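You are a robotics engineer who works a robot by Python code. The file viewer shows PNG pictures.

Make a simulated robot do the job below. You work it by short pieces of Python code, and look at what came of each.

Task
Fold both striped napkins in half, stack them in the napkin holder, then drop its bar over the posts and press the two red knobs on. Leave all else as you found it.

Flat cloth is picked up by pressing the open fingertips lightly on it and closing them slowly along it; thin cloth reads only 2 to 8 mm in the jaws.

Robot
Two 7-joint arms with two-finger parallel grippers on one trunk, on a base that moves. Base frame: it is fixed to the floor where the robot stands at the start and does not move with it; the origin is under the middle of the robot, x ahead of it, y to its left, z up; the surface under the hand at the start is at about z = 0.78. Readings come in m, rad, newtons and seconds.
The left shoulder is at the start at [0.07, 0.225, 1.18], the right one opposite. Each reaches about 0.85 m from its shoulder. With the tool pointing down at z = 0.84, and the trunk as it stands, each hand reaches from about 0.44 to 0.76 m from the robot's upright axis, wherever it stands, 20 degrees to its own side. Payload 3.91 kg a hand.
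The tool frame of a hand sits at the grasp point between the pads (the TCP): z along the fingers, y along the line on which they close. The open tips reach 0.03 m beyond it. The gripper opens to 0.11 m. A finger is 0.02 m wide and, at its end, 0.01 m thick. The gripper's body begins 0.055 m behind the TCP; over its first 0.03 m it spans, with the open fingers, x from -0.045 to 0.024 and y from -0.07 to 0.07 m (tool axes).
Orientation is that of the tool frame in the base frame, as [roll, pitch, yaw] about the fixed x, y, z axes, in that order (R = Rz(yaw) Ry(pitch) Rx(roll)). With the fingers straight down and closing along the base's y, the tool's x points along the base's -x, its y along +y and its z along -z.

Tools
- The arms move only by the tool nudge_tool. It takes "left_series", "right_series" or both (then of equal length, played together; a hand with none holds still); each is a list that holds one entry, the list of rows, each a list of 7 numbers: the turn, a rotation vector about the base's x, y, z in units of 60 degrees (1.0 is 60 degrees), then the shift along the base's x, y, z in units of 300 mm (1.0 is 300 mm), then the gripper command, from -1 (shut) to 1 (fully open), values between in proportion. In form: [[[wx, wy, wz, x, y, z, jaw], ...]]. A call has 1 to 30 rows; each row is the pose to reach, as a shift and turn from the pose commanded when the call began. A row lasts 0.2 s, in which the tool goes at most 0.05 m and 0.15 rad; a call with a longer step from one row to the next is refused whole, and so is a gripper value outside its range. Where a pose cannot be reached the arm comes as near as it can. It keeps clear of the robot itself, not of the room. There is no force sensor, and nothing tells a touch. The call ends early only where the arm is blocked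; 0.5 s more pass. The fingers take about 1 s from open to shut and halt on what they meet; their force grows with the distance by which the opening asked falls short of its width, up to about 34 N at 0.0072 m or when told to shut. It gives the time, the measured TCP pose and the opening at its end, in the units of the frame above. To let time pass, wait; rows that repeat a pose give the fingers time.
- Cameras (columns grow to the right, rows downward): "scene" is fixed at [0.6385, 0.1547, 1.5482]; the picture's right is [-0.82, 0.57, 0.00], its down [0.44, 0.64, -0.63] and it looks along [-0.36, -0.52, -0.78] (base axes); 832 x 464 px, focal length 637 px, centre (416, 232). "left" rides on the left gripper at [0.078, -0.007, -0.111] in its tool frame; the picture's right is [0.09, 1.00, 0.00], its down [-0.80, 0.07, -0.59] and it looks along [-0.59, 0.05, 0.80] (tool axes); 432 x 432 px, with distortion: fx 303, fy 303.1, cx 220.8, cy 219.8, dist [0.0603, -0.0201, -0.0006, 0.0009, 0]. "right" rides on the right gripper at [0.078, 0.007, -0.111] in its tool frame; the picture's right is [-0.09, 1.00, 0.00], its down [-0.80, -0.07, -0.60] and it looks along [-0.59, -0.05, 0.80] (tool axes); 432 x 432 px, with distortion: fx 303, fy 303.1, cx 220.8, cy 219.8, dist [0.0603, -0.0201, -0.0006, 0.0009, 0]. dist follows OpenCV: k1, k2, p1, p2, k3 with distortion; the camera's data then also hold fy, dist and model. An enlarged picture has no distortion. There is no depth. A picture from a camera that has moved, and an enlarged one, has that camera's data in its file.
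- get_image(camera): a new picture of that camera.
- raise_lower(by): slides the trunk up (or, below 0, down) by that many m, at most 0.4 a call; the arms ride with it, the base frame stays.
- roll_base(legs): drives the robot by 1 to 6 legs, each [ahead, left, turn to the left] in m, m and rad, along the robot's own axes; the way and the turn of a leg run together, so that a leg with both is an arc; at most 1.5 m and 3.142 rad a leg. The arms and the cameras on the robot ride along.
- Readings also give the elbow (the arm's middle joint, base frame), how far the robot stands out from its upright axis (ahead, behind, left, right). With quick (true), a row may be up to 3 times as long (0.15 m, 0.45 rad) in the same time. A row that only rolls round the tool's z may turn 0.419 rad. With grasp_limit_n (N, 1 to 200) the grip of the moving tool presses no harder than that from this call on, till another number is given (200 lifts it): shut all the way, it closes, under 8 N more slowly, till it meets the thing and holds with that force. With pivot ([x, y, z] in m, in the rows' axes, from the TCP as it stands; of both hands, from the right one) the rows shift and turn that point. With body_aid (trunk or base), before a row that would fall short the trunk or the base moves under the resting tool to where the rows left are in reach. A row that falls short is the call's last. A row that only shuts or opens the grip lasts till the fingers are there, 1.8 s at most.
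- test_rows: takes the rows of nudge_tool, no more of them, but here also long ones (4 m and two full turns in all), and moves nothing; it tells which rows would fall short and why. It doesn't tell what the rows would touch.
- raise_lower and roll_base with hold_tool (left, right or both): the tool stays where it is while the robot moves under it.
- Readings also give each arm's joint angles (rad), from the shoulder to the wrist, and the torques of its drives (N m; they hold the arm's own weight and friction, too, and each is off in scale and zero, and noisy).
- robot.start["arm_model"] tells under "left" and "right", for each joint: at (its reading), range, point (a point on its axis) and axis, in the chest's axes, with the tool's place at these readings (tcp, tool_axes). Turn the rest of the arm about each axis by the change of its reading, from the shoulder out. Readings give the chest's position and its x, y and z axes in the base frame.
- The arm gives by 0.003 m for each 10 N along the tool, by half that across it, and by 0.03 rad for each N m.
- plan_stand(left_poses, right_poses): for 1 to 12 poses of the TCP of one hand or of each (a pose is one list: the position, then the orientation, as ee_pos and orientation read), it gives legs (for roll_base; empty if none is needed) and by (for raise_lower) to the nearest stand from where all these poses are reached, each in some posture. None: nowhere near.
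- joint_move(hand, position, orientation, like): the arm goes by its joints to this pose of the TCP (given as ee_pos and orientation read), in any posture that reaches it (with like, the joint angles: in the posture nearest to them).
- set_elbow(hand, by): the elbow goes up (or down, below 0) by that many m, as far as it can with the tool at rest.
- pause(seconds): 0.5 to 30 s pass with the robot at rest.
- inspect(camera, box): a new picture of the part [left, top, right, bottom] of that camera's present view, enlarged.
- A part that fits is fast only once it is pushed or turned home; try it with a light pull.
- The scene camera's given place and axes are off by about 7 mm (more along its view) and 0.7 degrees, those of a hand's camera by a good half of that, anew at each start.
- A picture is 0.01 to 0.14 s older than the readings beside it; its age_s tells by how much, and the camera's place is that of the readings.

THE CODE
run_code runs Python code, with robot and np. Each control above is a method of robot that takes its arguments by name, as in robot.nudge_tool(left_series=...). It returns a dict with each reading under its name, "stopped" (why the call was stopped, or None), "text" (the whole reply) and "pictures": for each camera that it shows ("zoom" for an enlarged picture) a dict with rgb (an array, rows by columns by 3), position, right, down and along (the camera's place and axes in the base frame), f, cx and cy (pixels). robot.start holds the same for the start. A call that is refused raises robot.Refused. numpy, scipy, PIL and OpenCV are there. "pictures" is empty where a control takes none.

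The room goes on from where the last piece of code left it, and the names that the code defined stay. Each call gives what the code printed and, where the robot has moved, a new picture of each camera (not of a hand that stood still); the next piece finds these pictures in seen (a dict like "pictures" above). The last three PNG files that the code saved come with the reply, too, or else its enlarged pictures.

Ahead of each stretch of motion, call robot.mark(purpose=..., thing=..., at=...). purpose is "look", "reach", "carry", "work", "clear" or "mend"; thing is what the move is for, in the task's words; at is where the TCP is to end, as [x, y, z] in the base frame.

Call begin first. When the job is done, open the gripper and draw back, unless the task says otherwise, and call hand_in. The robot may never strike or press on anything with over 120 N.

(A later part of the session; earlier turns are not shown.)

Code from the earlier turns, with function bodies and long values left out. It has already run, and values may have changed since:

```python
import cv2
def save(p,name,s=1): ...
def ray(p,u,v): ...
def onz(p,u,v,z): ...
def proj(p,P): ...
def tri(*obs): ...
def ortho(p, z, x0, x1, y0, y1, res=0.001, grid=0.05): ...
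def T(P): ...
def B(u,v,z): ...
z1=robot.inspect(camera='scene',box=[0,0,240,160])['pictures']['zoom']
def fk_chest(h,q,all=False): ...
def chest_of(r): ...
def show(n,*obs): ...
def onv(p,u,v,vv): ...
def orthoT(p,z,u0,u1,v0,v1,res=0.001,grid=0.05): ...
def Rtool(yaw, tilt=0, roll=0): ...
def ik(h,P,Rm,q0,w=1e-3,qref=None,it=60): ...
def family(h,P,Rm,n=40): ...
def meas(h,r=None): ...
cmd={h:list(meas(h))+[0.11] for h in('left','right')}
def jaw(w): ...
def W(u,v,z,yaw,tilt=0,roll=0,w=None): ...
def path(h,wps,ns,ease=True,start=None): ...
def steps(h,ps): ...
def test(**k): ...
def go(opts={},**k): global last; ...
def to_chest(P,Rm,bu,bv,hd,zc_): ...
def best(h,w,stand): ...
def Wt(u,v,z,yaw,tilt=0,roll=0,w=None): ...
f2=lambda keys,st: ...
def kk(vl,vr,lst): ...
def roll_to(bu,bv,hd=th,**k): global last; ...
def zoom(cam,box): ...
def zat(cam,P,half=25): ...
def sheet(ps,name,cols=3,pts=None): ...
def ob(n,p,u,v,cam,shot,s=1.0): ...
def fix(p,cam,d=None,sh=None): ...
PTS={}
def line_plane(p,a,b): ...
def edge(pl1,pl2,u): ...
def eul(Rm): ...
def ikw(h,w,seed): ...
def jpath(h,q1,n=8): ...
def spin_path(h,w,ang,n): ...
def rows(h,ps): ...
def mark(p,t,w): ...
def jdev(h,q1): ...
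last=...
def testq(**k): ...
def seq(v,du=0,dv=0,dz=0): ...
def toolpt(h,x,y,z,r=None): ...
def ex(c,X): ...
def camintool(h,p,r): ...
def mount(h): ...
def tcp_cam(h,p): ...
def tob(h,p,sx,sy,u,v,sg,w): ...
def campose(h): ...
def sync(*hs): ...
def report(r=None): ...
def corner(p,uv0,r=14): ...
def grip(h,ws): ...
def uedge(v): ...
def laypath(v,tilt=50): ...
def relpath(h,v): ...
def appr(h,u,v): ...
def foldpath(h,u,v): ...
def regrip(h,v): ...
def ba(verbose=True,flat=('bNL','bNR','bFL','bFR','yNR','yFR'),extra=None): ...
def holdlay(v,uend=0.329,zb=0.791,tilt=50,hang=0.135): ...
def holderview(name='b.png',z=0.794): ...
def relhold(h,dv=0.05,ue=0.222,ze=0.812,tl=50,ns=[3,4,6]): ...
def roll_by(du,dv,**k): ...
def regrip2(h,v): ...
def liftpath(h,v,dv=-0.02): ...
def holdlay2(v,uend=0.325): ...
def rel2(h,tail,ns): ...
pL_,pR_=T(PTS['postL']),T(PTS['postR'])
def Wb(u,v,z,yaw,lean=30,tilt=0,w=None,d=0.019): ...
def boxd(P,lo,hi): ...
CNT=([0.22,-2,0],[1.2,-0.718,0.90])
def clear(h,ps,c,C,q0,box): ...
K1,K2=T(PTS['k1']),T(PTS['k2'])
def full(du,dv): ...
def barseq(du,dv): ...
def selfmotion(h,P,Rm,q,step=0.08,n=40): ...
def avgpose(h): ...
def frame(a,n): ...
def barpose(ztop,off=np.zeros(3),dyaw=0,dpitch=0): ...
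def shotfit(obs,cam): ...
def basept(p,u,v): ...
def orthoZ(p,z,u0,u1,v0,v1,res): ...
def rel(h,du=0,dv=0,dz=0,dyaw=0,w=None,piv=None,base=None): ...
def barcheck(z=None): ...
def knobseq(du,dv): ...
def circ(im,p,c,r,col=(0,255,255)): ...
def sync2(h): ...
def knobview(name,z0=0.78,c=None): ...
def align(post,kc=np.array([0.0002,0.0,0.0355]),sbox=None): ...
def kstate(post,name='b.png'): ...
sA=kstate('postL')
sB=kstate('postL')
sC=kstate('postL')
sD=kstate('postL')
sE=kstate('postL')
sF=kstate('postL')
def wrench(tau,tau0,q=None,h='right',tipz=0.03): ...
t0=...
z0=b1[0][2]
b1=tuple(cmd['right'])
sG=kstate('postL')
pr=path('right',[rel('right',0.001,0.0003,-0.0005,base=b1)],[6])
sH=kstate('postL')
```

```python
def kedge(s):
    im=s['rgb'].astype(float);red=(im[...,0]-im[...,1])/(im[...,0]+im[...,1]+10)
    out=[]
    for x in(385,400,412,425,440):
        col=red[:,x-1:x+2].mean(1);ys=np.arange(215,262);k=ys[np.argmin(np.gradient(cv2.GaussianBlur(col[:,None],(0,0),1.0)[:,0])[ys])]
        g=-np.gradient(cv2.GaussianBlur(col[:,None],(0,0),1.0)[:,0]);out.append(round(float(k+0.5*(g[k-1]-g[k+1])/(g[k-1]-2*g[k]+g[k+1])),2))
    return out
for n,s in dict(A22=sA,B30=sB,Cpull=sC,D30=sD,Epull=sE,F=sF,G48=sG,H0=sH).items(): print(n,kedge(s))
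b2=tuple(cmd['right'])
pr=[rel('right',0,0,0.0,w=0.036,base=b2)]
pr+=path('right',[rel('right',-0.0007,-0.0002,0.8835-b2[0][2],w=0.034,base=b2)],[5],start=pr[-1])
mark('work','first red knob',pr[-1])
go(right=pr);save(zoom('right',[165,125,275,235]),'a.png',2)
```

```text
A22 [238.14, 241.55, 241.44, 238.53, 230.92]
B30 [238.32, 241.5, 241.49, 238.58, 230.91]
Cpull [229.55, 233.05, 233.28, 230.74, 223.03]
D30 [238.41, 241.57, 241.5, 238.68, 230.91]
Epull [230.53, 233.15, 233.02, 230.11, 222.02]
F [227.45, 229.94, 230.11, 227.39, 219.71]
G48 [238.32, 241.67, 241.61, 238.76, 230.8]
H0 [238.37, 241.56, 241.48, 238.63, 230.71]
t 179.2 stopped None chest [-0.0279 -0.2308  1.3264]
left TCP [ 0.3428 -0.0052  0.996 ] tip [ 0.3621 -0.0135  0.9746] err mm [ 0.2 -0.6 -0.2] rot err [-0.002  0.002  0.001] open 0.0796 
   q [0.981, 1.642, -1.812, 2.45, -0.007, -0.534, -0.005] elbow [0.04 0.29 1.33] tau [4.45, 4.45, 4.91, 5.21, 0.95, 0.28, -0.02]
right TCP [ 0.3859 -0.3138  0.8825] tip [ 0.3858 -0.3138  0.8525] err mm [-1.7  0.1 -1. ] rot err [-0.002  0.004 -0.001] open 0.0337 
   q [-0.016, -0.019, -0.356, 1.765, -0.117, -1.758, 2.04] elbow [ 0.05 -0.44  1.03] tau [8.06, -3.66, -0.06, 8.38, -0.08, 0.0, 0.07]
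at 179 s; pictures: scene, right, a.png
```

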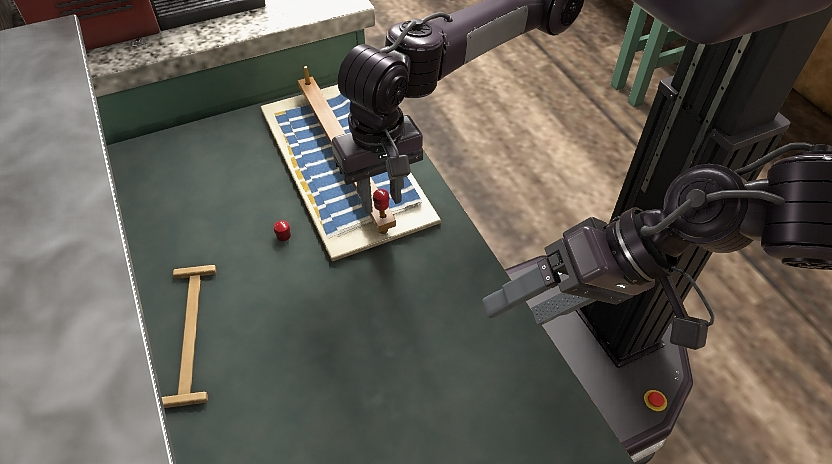

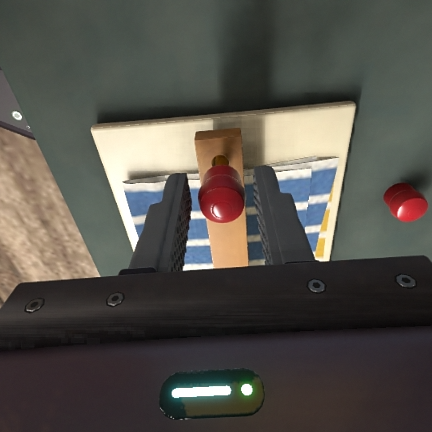

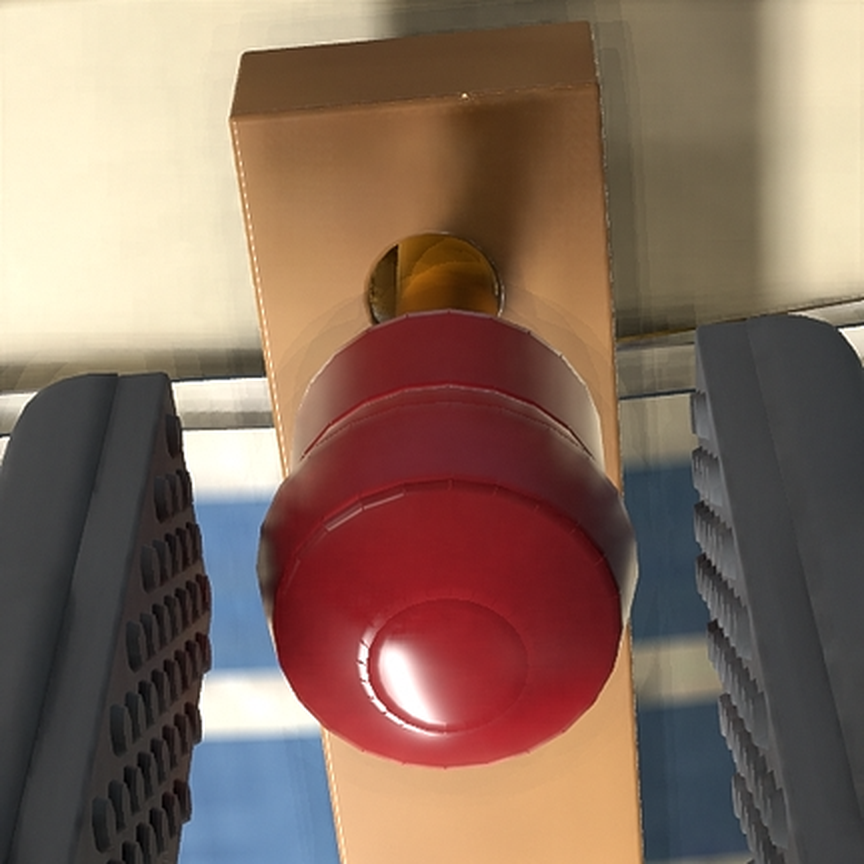

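```python
go(dict(grasp_limit_n=2),right=grip('right',[0.026,0.0]));sI=kstate('postL','a.png');print(kedge(sI))
go(right=path('right',[rel('right',0.0005,0,0.005)],[5]));sJ=kstate('postL');print(kedge(sJ))
```

```text
t 181.2 stopped None chest [-0.028  -0.2311  1.3264]
left TCP [ 0.3427 -0.0054  0.9961] tip [ 0.3621 -0.0137  0.9747] err mm [ 0.2 -0.8 -0.1] rot err [-0.002  0.001  0.001] open 0.0796 
   q [0.981, 1.642, -1.812, 2.449, -0.007, -0.534, -0.005] elbow [0.04 0.29 1.33] tau [4.32, 4.63, 4.58, 5.24, 1.02, 0.27, -0.02]
right TCP [ 0.3866 -0.3129  0.8838] tip [ 0.3866 -0.313   0.8538] err mm [-1.1  1.   0.3] rot err [-0.004 -0.002 -0.001] open 0.0241 
   q [-0.014, -0.014, -0.365, 1.765, -0.113, -1.754, 2.046] elbow [ 0.05 -0.45  1.03] tau [7.6, -3.37, -0.36, 7.69, -0.04, -0.01, 0.12]
depth by arm 0.0116 give -0.0004 tau [7.6, -3.37, -0.36, 7.69, -0.04, -0.01, 0.12]
[238.46, 241.59, 241.48, 238.71, 230.75]
t 182.7 stopped None chest [-0.028  -0.2309  1.3264]
left TCP [ 0.3427 -0.0052  0.996 ] tip [ 0.362  -0.0135  0.9746] err mm [ 0.1 -0.6 -0.2] rot err [-0.002  0.001  0.001] open 0.0796 
   q [0.981, 1.644, -1.812, 2.45, -0.007, -0.534, -0.005] elbow [0.04 0.29 1.33] tau [4.17, 4.63, 5.27, 4.63, 0.95, 0.25, 0.03]
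right TCP [ 0.3856 -0.3134  0.8883] tip [ 0.3855 -0.3133  0.8583] err mm [-2.6  0.5 -0.2] rot err [ 0.002  0.004 -0.001] open 0.0245 
   q [-0.014, -0.023, -0.356, 1.773, -0.113, -1.768, 2.035] elbow [ 0.05 -0.44  1.03] tau [9.62, -4.21, 0.46, 10.38, 0.0, 0.35, 0.07]
depth by arm 0.0071 give -0.0009 tau [9.62, -4.21, 0.46, 10.38, 0.0, 0.35, 0.07]
[238.44, 241.66, 241.5, 238.61, 230.66]
at 183 s; pictures: scene, right, a.png, b.png
```

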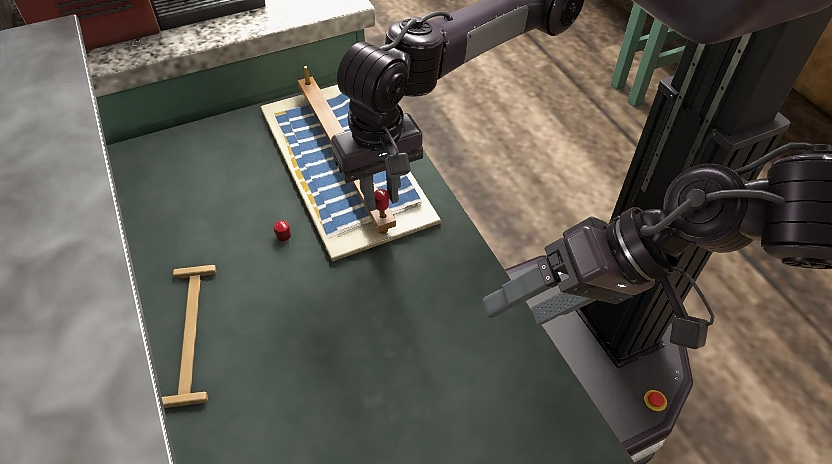

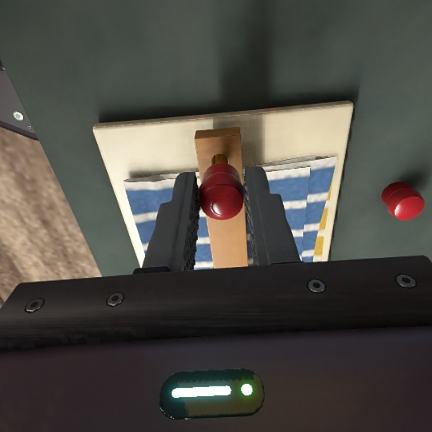

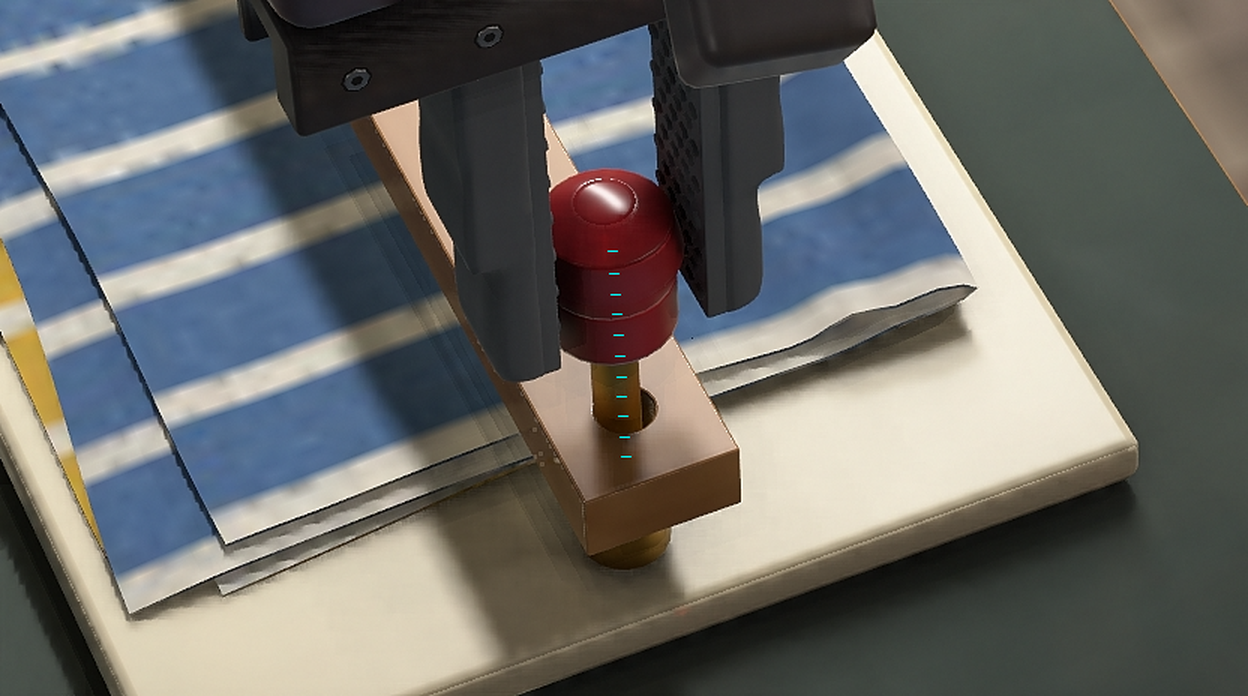

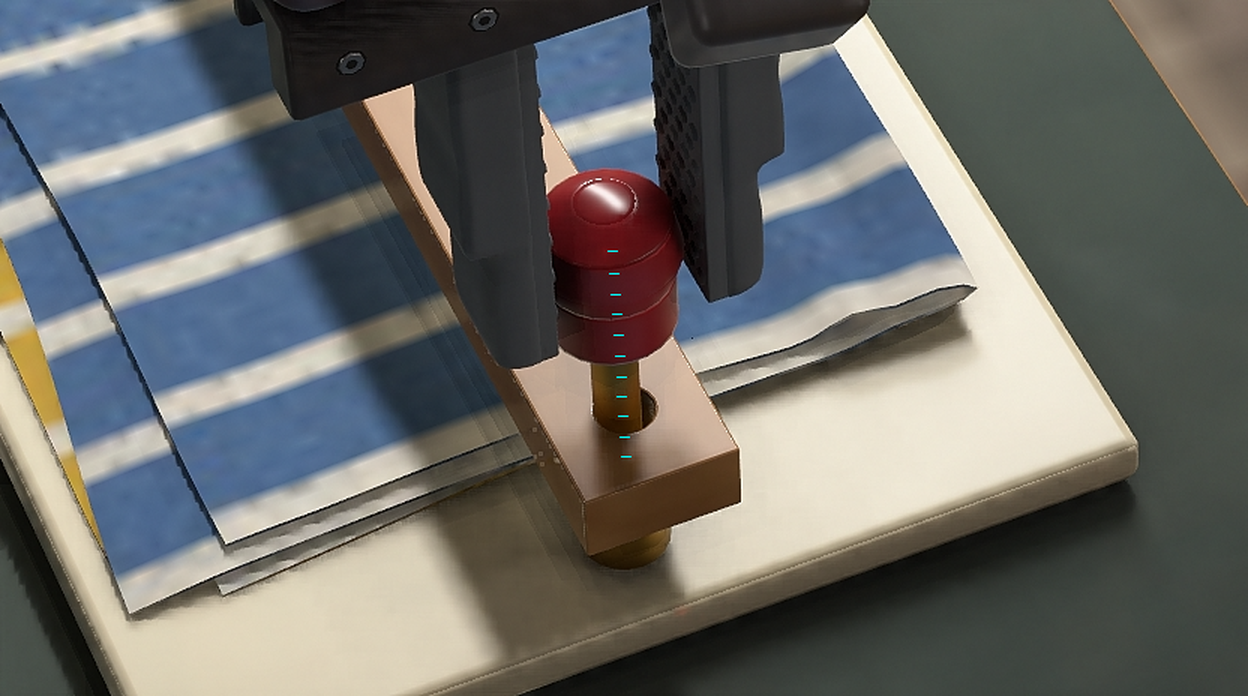

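```python
b2=tuple(cmd['right']);tp=T(b2[0])
pr=[rel('right',0,0,0,w=0.034,base=b2)]
pr+=path('right',[Wt(tp[0]+0.002,tp[1],0.885,-90,w=0.04),Wt(0.46,-0.35,0.878,-90),Wt(K1[0],K1[1]+0.001,0.828,-90),Wt(K1[0]+0.001,K1[1]+0.001,0.7875,-90,w=0.04)],[4,4,5,5],start=pr[-1])
print(testq(right=pr),steps('right',pr))
mark('reach','second red knob',pr[-1])
go(right=pr);kv=knobview('a.png',c=np.array([0,0,0.0365]));print(kedge(zat('scene',PTS['postL']-[0,0,0.015],39)))
```

```text
['every row is in reach'] (np.float64(0.0258), 0.0)
t 188.0 stopped None chest [-0.026  -0.2302  1.3259]
left TCP [ 0.3429 -0.0053  0.9959] tip [ 0.3622 -0.0136  0.9745] err mm [ 0.4 -0.7 -0.3] rot err [-0.002  0.002  0.001] open 0.0796 
   q [0.981, 1.646, -1.813, 2.452, -0.003, -0.534, -0.009] elbow [0.04 0.29 1.32] tau [4.29, 4.85, 4.9, 5.23, 1.01, 0.23, -0.03]
right TCP [ 0.5285 -0.376   0.8174] tip [ 0.5284 -0.3761  0.7874] err mm [ 1.1  1.4 -0.1] rot err [-0.002  0.004 -0.002] open 0.0394 
   q [0.403, -0.058, -0.147, 1.079, -0.082, -1.485, 1.806] elbow [ 0.17 -0.44  1.06] tau [13.47, -2.58, -0.15, 8.62, 0.01, -0.01, 0.09]
[238.32, 241.53, 241.49, 238.58, 230.76]
at 188 s; pictures: scene, right, a.png
```

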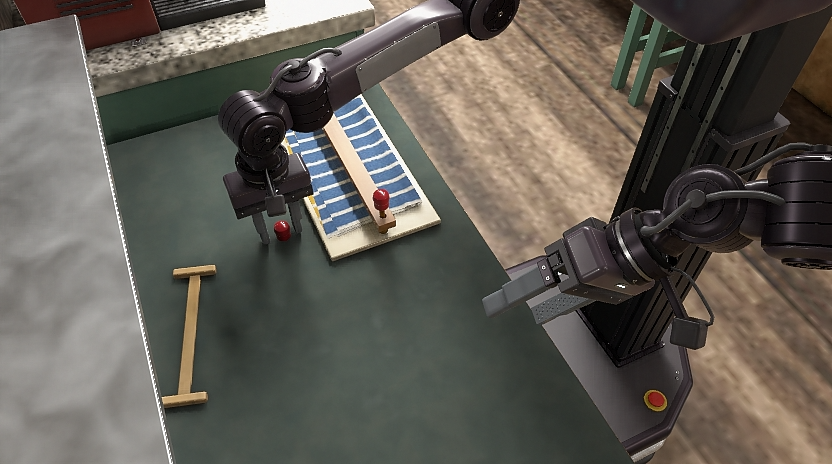

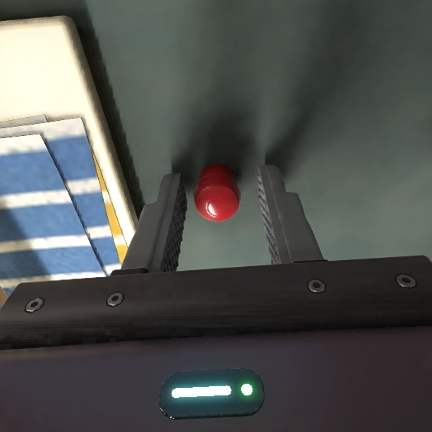

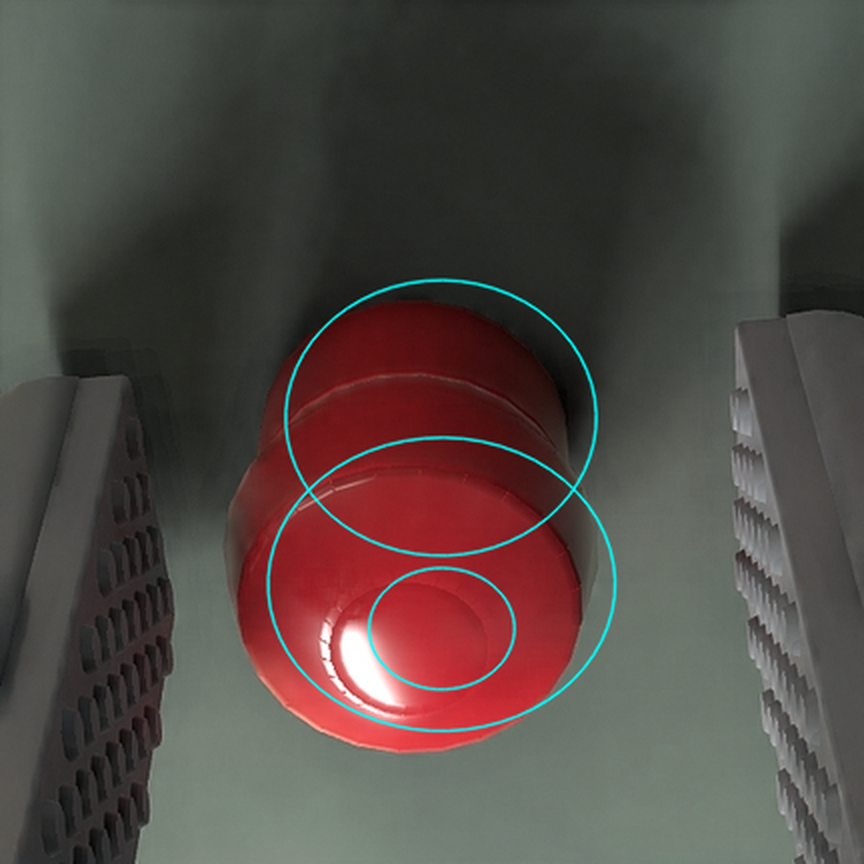

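```python
pr=path('right',[rel('right',-0.002,-0.0018,-0.001,w=0.029)],[3]);pr+=[(pr[-1][0],pr[-1][1],0.0)]
go(dict(grasp_limit_n=200),right=pr);kv=knobview('a.png',c=np.array([0,0,0.0365]))
Pk=avgpose('right');print(T(Pk[0]))
pr=path('right',[Wt(K1[0]-0.002,K1[1]-0.006,0.822,-90),Wt(0.46,-0.52,0.872,-90),Wt(pR_[0]+0.001,pR_[1]+0.001,0.873,-90)],[4,7,8]);print(testq(right=pr),steps('right',pr))
c,C=chest_of(last);print(clear('right',pr,c,C,np.array(last['right_joint angles']),CNT))
```

```text
t 189.4 stopped None chest [-0.026  -0.2302  1.3259]
left TCP [ 0.3429 -0.0053  0.9959] tip [ 0.3622 -0.0136  0.9745] err mm [ 0.4 -0.7 -0.3] rot err [-0.002  0.002  0.001] open 0.0796 
   q [0.981, 1.646, -1.813, 2.452, -0.003, -0.534, -0.009] elbow [0.04 0.29 1.32] tau [4.42, 4.69, 4.71, 5.18, 0.94, 0.22, -0.02]
right TCP [ 0.5246 -0.3793  0.8168] tip [ 0.5246 -0.3793  0.7868] err mm [-0.8 -0.1  0.3] rot err [-0.    -0.001 -0.002] open 0.0234 
   q [0.391, -0.054, -0.145, 1.094, -0.082, -1.485, 1.805] elbow [ 0.17 -0.44  1.06] tau [13.82, -2.25, 0.2, 8.05, -0.02, 0.04, 0.09]
[ 0.525  -0.3791  0.8167]
['every row is in reach'] (np.float64(0.0287), 0.0)
([np.float64(0.267), np.float64(0.267), np.float64(0.266), np.float64(0.266), np.float64(0.264), np.float64(0.261), np.float64(0.244), np.float64(0.222), np.float64(0.199), np.float64(0.177), np.float64(0.158), np.float64(0.14), np.float64(0.12), np.float64(0.101), np.float64(0.083), np.float64(0.069), np.float64(0.061), np.float64(0.056), np.float64(0.055)], array([ 0.1165, -0.0038,  0.6244,  1.7033, -0.2948, -1.8079,  1.2317]), np.float64(8.143524678726346e-08))
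at 189 s; pictures: scene, right, a.png
```

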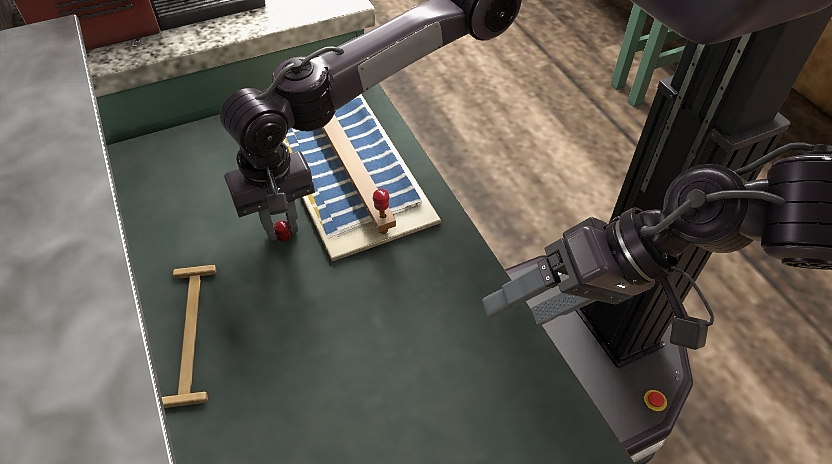

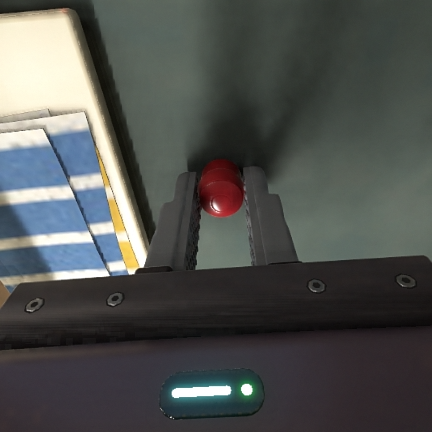

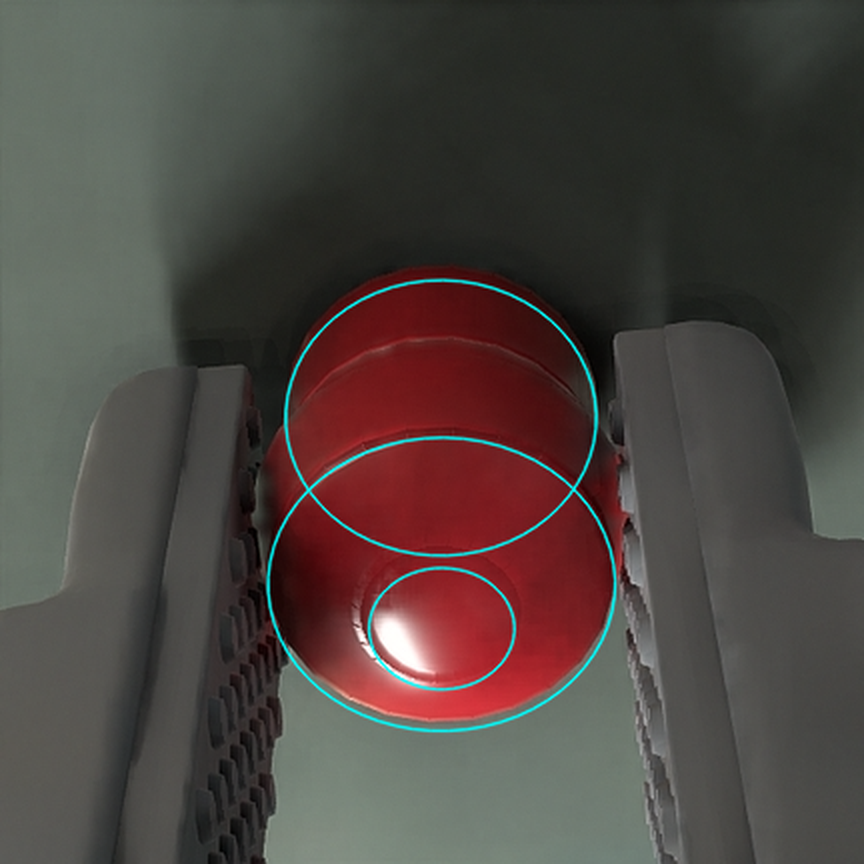

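```python
zf1=fix(z1,'scene');m=[T(onz(zf1,*uv,0.902)) for uv in[(250,145),(463,97),(470,90),(755,22)]];print(np.array(m))
KC=np.array([0.001,0,0.0367])
pr=path('right',[Wt(K1[0]-0.002,K1[1]-0.006,0.822,-90),Wt(0.46,-0.52,0.872,-90),Wt(pR_[0]+0.0005,pR_[1]-0.0005,0.873,-90)],[4,7,8])
if max(a[1] for a in m)<-0.745:
    mark('carry','second red knob',pr[-1]);go(right=pr);align('postR',kc=KC)
```

```text
[[ 0.717  -0.8008  0.902 ]
 [ 0.596  -0.7973  0.902 ]
 [ 0.5908 -0.8029  0.902 ]
 [ 0.4154 -0.8022  0.902 ]]
t 193.7 stopped None chest [-0.0267 -0.2307  1.3264]
left TCP [ 0.3432 -0.0053  0.9956] tip [ 0.3626 -0.0136  0.9741] err mm [ 0.7 -0.7 -0.6] rot err [-0.001  0.003  0.001] open 0.0796 
   q [0.981, 1.642, -1.813, 2.449, -0.005, -0.532, -0.007] elbow [0.04 0.29 1.32] tau [4.62, 4.43, 4.67, 5.43, 0.97, 0.21, -0.03]
right TCP [ 0.3843 -0.6596  0.9033] tip [ 0.3843 -0.6596  0.8733] err mm [-0.8 -1.4  0.3] rot err [ 0.001  0.001 -0.   ] open 0.0234 
   q [0.112, -0.014, 0.637, 1.717, -0.328, -1.81, 1.253] elbow [ 0.09 -0.46  1.03] tau [8.04, 4.24, -0.63, 8.39, -0.12, -0.07, 0.03]
knob bottom-post (cam) [-0.0004 -0.0009  0.0075]
at 194 s; pictures: scene, right, a.png, b.png
```

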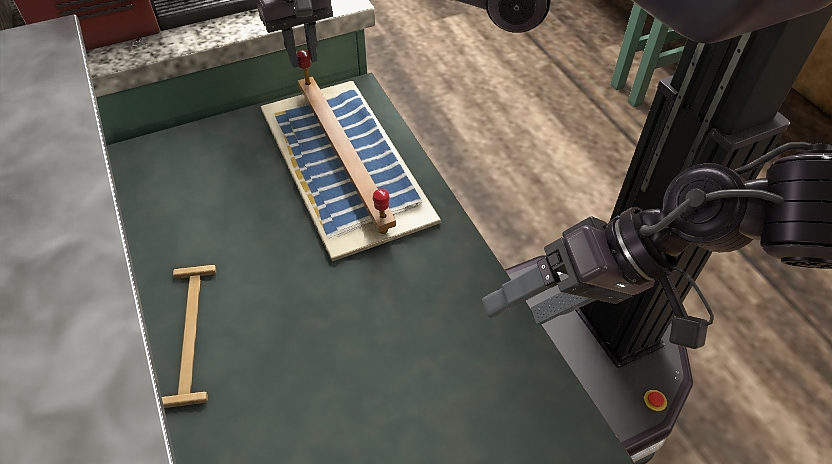

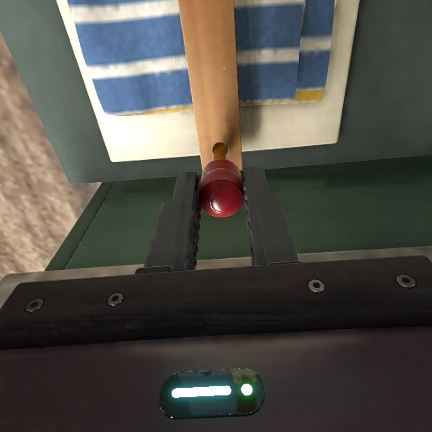

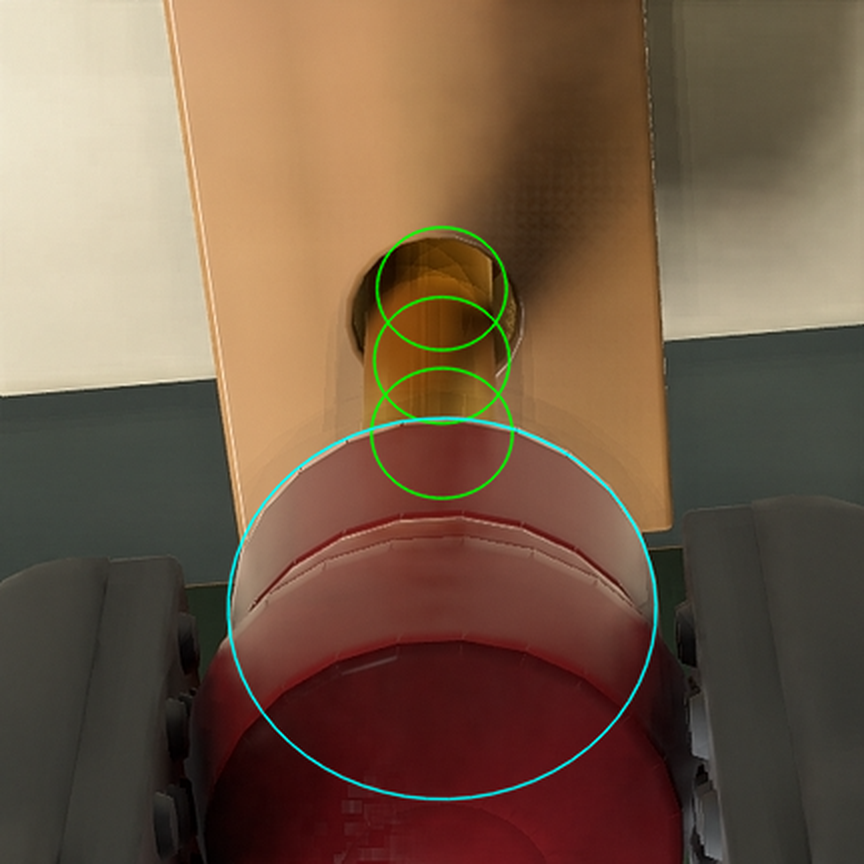

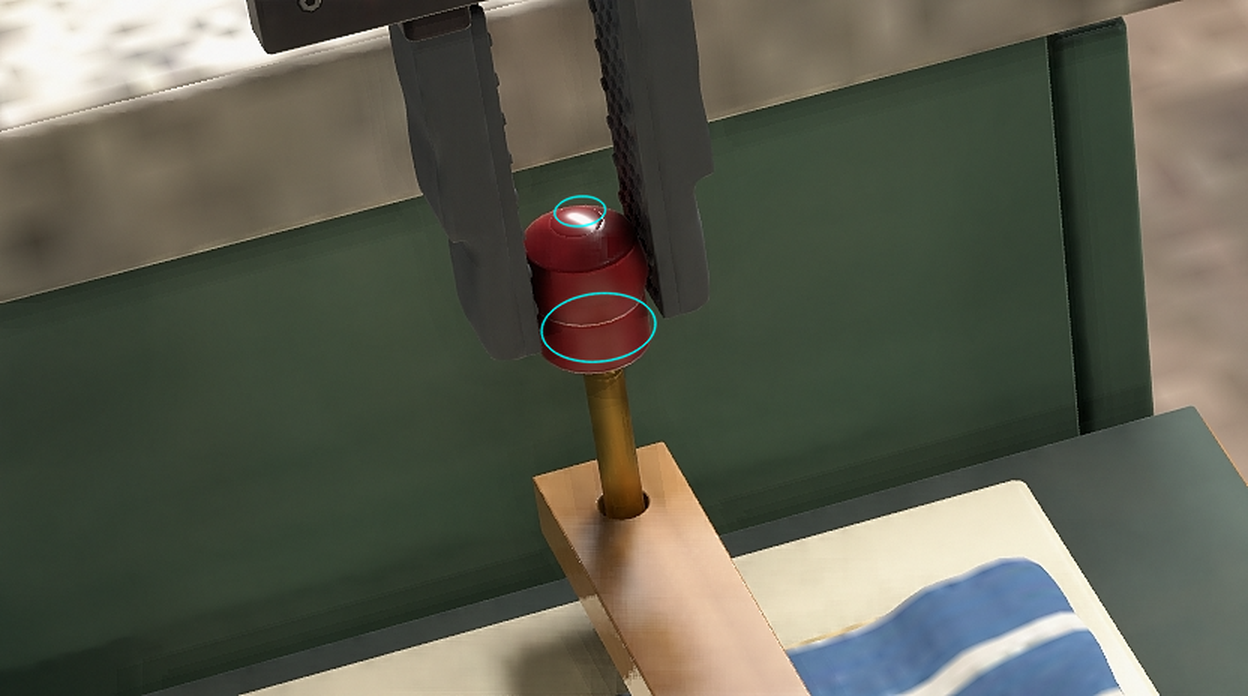

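```python
t0R=np.array(last['right_joint torques']);print(T(meas('right')[0]))
mark('work','second red knob',rel('right',0,0,-0.018))
go(right=path('right',[rel('right',-0.0006,-0.0012,-0.0035),rel('right',-0.0006,-0.0012,-0.013)],[3,4]))
align('postR',kc=KC);print(wrench(last['right_joint torques'],t0R))
```

```text
[ 0.3846 -0.659   0.9017]
t 195.4 stopped None chest [-0.0267 -0.2306  1.3264]
left TCP [ 0.3431 -0.0051  0.9955] tip [ 0.3624 -0.0134  0.9741] err mm [ 0.6 -0.5 -0.7] rot err [-0.001  0.003  0.001] open 0.0796 
   q [0.981, 1.642, -1.813, 2.449, -0.005, -0.532, -0.007] elbow [0.04 0.29 1.32] tau [4.51, 5.26, 4.88, 5.55, 1.05, 0.2, -0.03]
right TCP [ 0.383  -0.6608  0.8909] tip [ 0.3829 -0.6608  0.8609] err mm [-1.6 -1.4  0.9] rot err [ 0.     0.001 -0.   ] open 0.0234 
   q [0.103, -0.009, 0.635, 1.688, -0.325, -1.775, 1.253] elbow [ 0.09 -0.47  1.03] tau [7.56, 5.71, -0.43, 7.96, 0.03, 0.04, 0.07]
knob bottom-post (cam) [-0.0017 -0.0021 -0.005 ]
(array([0.1, 2.1, 1.3]), array([ 0. ,  0.7, -0.5, -0.2,  0.1, -0. ,  0. ]))
at 195 s; pictures: scene, right, a.png, b.png
```

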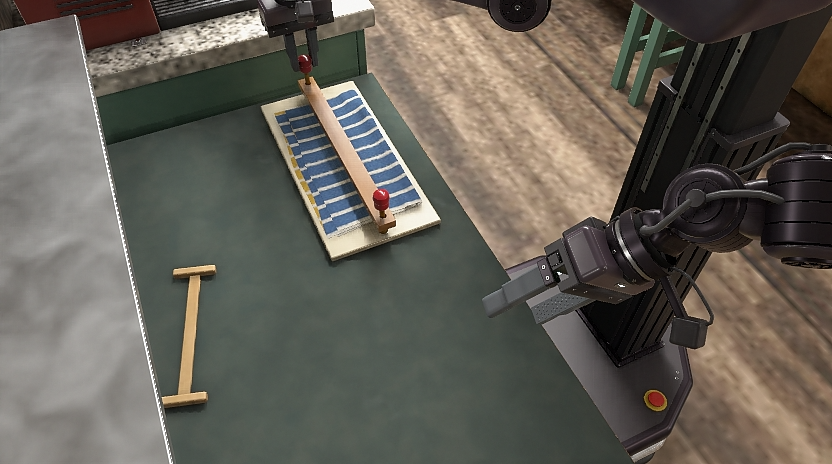

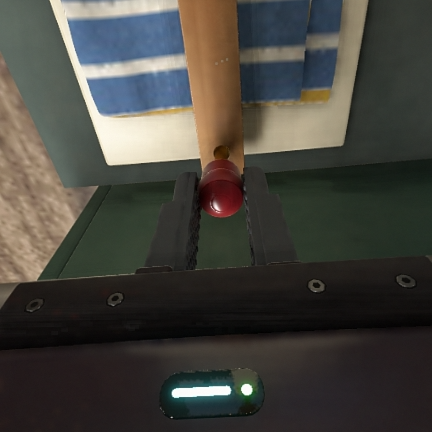

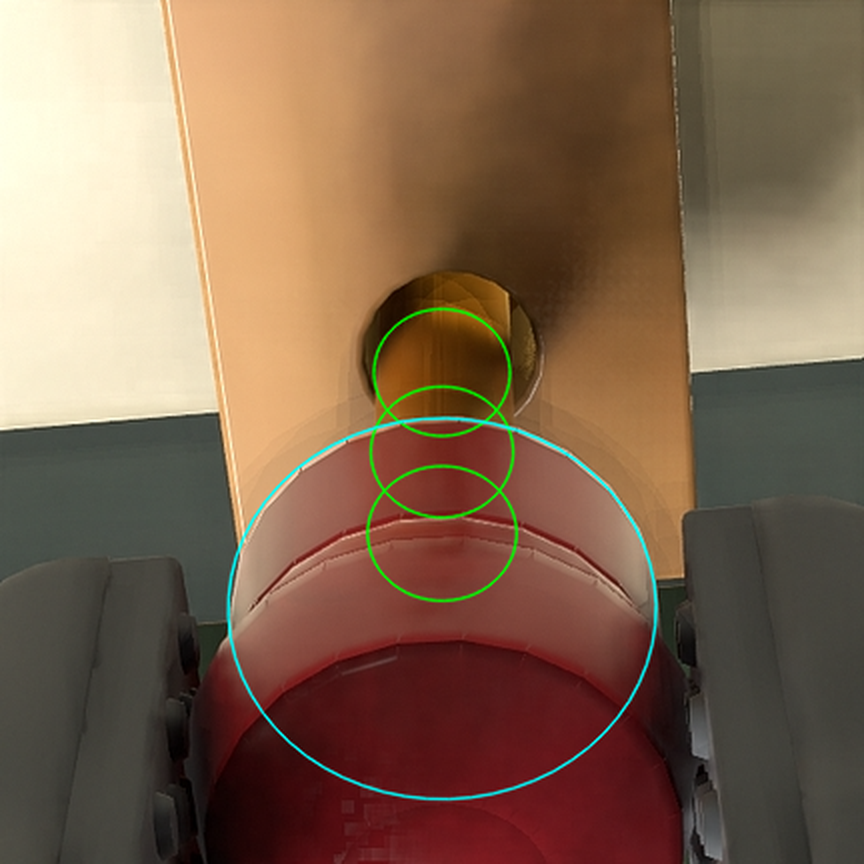

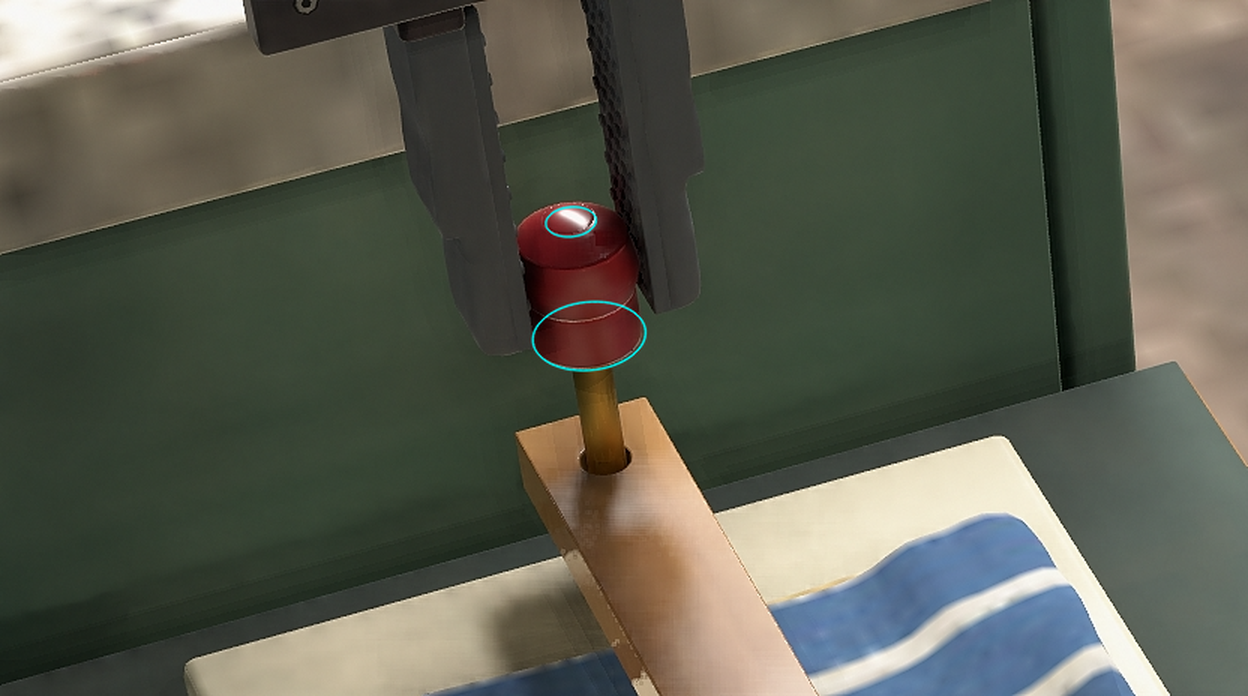

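```python
print(T(cmd['right'][0]),cmd['right'][2])
print(last.keys())
print(wrench(last['right_joint torques'],t0R))
```

```text
[ 0.3846 -0.6594  0.89  ] 0.0
dict_keys(['stopped', 'text', 'time_s', 'left_ee_pos', 'left_orientation', 'left_opening', 'left_joint angles', 'left_joint torques', 'left_elbow', 'right_ee_pos', 'right_orientation', 'right_opening', 'right_joint angles', 'right_joint torques', 'right_elbow', "right joints allow a turn about the tool's z of", 'trunk travel left (down, up)', 'robot x, y, heading', 'stands out', 'chest position', 'chest axes', 'pictures'])
(array([0.1, 2.1, 1.3]), array([ 0. ,  0.7, -0.5, -0.2,  0.1, -0. ,  0. ]))
at 195 s; pictures: none, as the robot has not moved
```

```python
w=rel('right',0,0.0004,-0.007)
mark('work','second red knob',w)
go(right=path('right',[w],[4]))
print(wrench(last['right_joint torques'],t0R))
s0=kstate('postR','b.png')
align('postR',kc=KC)
```

```text
t 196.4 stopped None chest [-0.0268 -0.2302  1.3265]
left TCP [ 0.3431 -0.0048  0.9955] tip [ 0.3624 -0.0131  0.9741] err mm [ 0.6 -0.2 -0.7] rot err [-0.002  0.002  0.001] open 0.0796 
   q [0.981, 1.644, -1.813, 2.449, -0.005, -0.532, -0.007] elbow [0.04 0.29 1.32] tau [4.48, 4.54, 4.79, 5.11, 0.99, 0.27, -0.02]
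right TCP [ 0.3831 -0.6596  0.8865] tip [ 0.3831 -0.6596  0.8565] err mm [-1.4 -0.6  3.5] rot err [-0.     0.002 -0.003] open 0.0234 
   q [0.099, -0.003, 0.63, 1.672, -0.323, -1.761, 1.257] elbow [ 0.08 -0.46  1.03] tau [7.51, 5.62, 0.13, 6.62, 0.13, 0.46, 0.02]
(array([-1.5,  4. ,  5.6]), array([ 0.7,  0.5, -0.2, -0.5,  0.1, -0.1, -0. ]))
depth by arm 0.0092 give 0.0024 tau [7.51, 5.62, 0.13, 6.62, 0.13, 0.46, 0.02]
knob bottom-post (cam) [-0.0016 -0.0009 -0.0094]
at 196 s; pictures: scene, right, a.png, b.png
```

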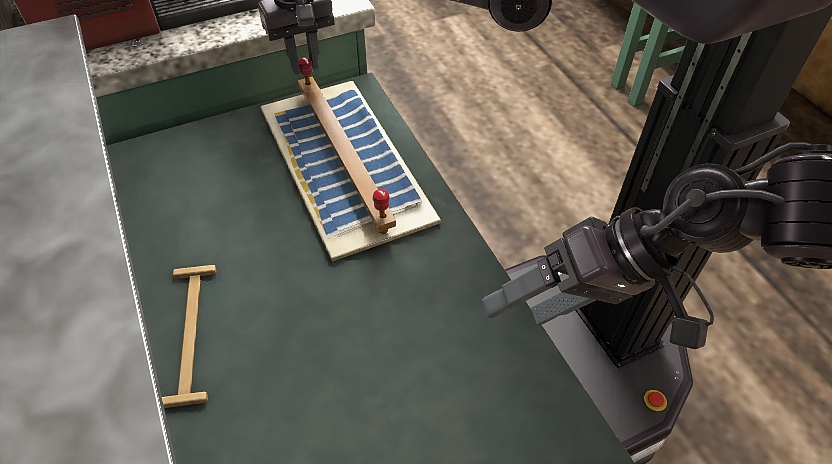

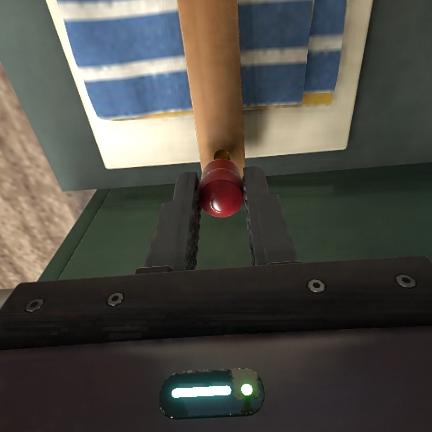

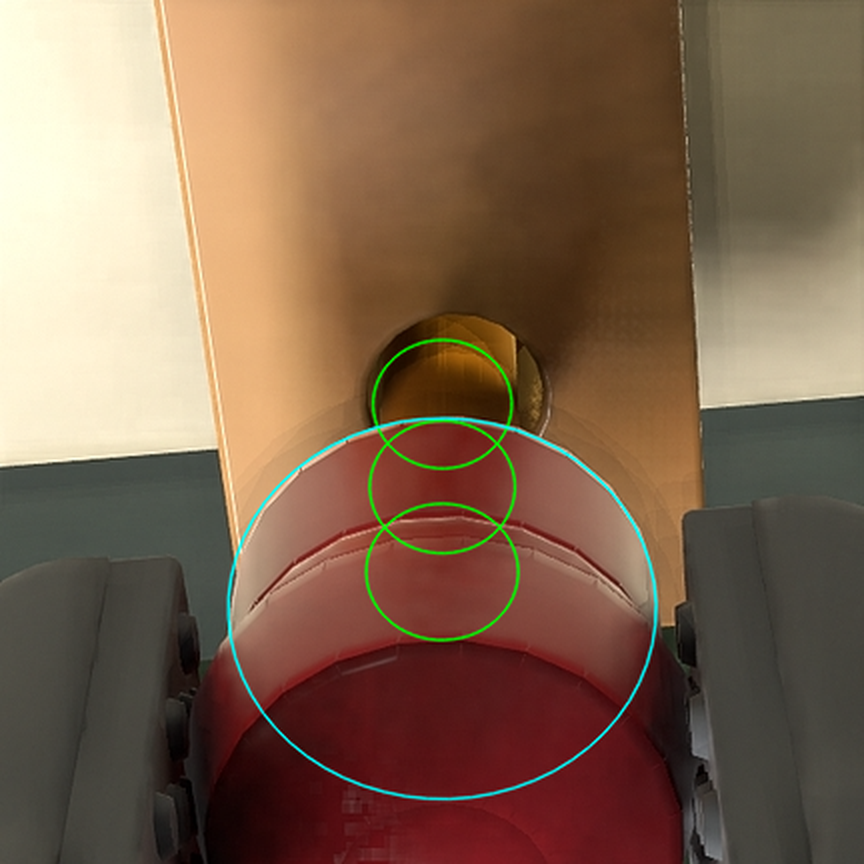

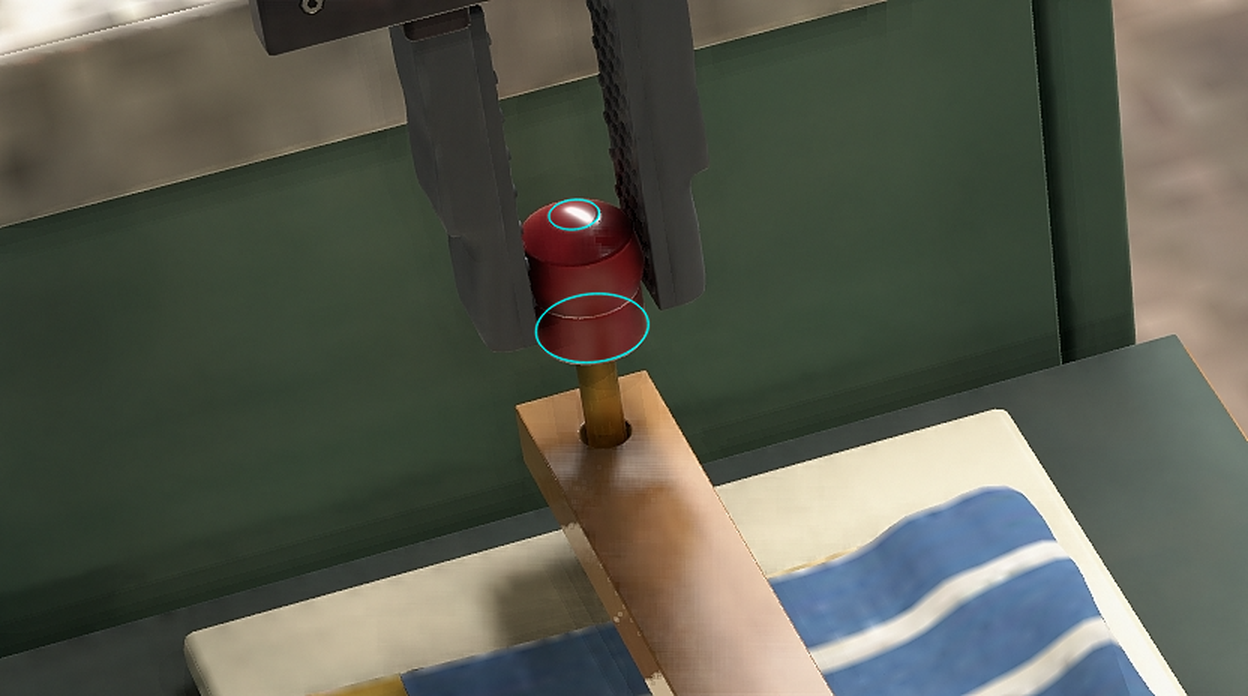

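```python
P0=B(0.3836,-0.6590,0.8860);R0=cmd['right'][1]
b1=(B(0.3838,-0.6586,0.9135),R0,0.034)
mark('reach','second red knob',b1)
ps=[(P0,R0,0.034),(P0,R0,0.034)]
ps+=path('right',[b1],[5],start=ps[-1])
ps+=[(b1[0],R0,0.0)]
go(right=ps)
b1=tuple(cmd['right']); t0R2=list(last['right_joint torques'])
s1=zat('scene',PTS['postR']-[0,0,0.015],39);save(s1['rgb'],'b.png',1.5)
z=zoom('right',[160,120,290,250]);save(z['rgb'],'a.png')
```

```text
t 199.0 stopped None chest [-0.0268 -0.2307  1.3263]
left TCP [ 0.343  -0.0052  0.9956] tip [ 0.3624 -0.0135  0.9742] err mm [ 0.5 -0.6 -0.6] rot err [-0.001  0.002  0.001] open 0.0796 
   q [0.981, 1.644, -1.813, 2.449, -0.005, -0.532, -0.007] elbow [0.04 0.29 1.32] tau [4.43, 4.83, 4.65, 4.95, 1.0, 0.25, 0.03]
right TCP [ 0.3829 -0.6587  0.9155] tip [ 0.3829 -0.6588  0.8855] err mm [-0.9 -0.1  2. ] rot err [-0.002  0.002 -0.002] open 0.0 
   q [0.133, -0.024, 0.658, 1.74, -0.377, -1.85, 1.281] elbow [ 0.09 -0.46  1.03] tau [8.22, 4.56, -0.68, 8.06, 0.02, 0.01, 0.13]
at 199 s; pictures: scene, right, b.png, a.png
```

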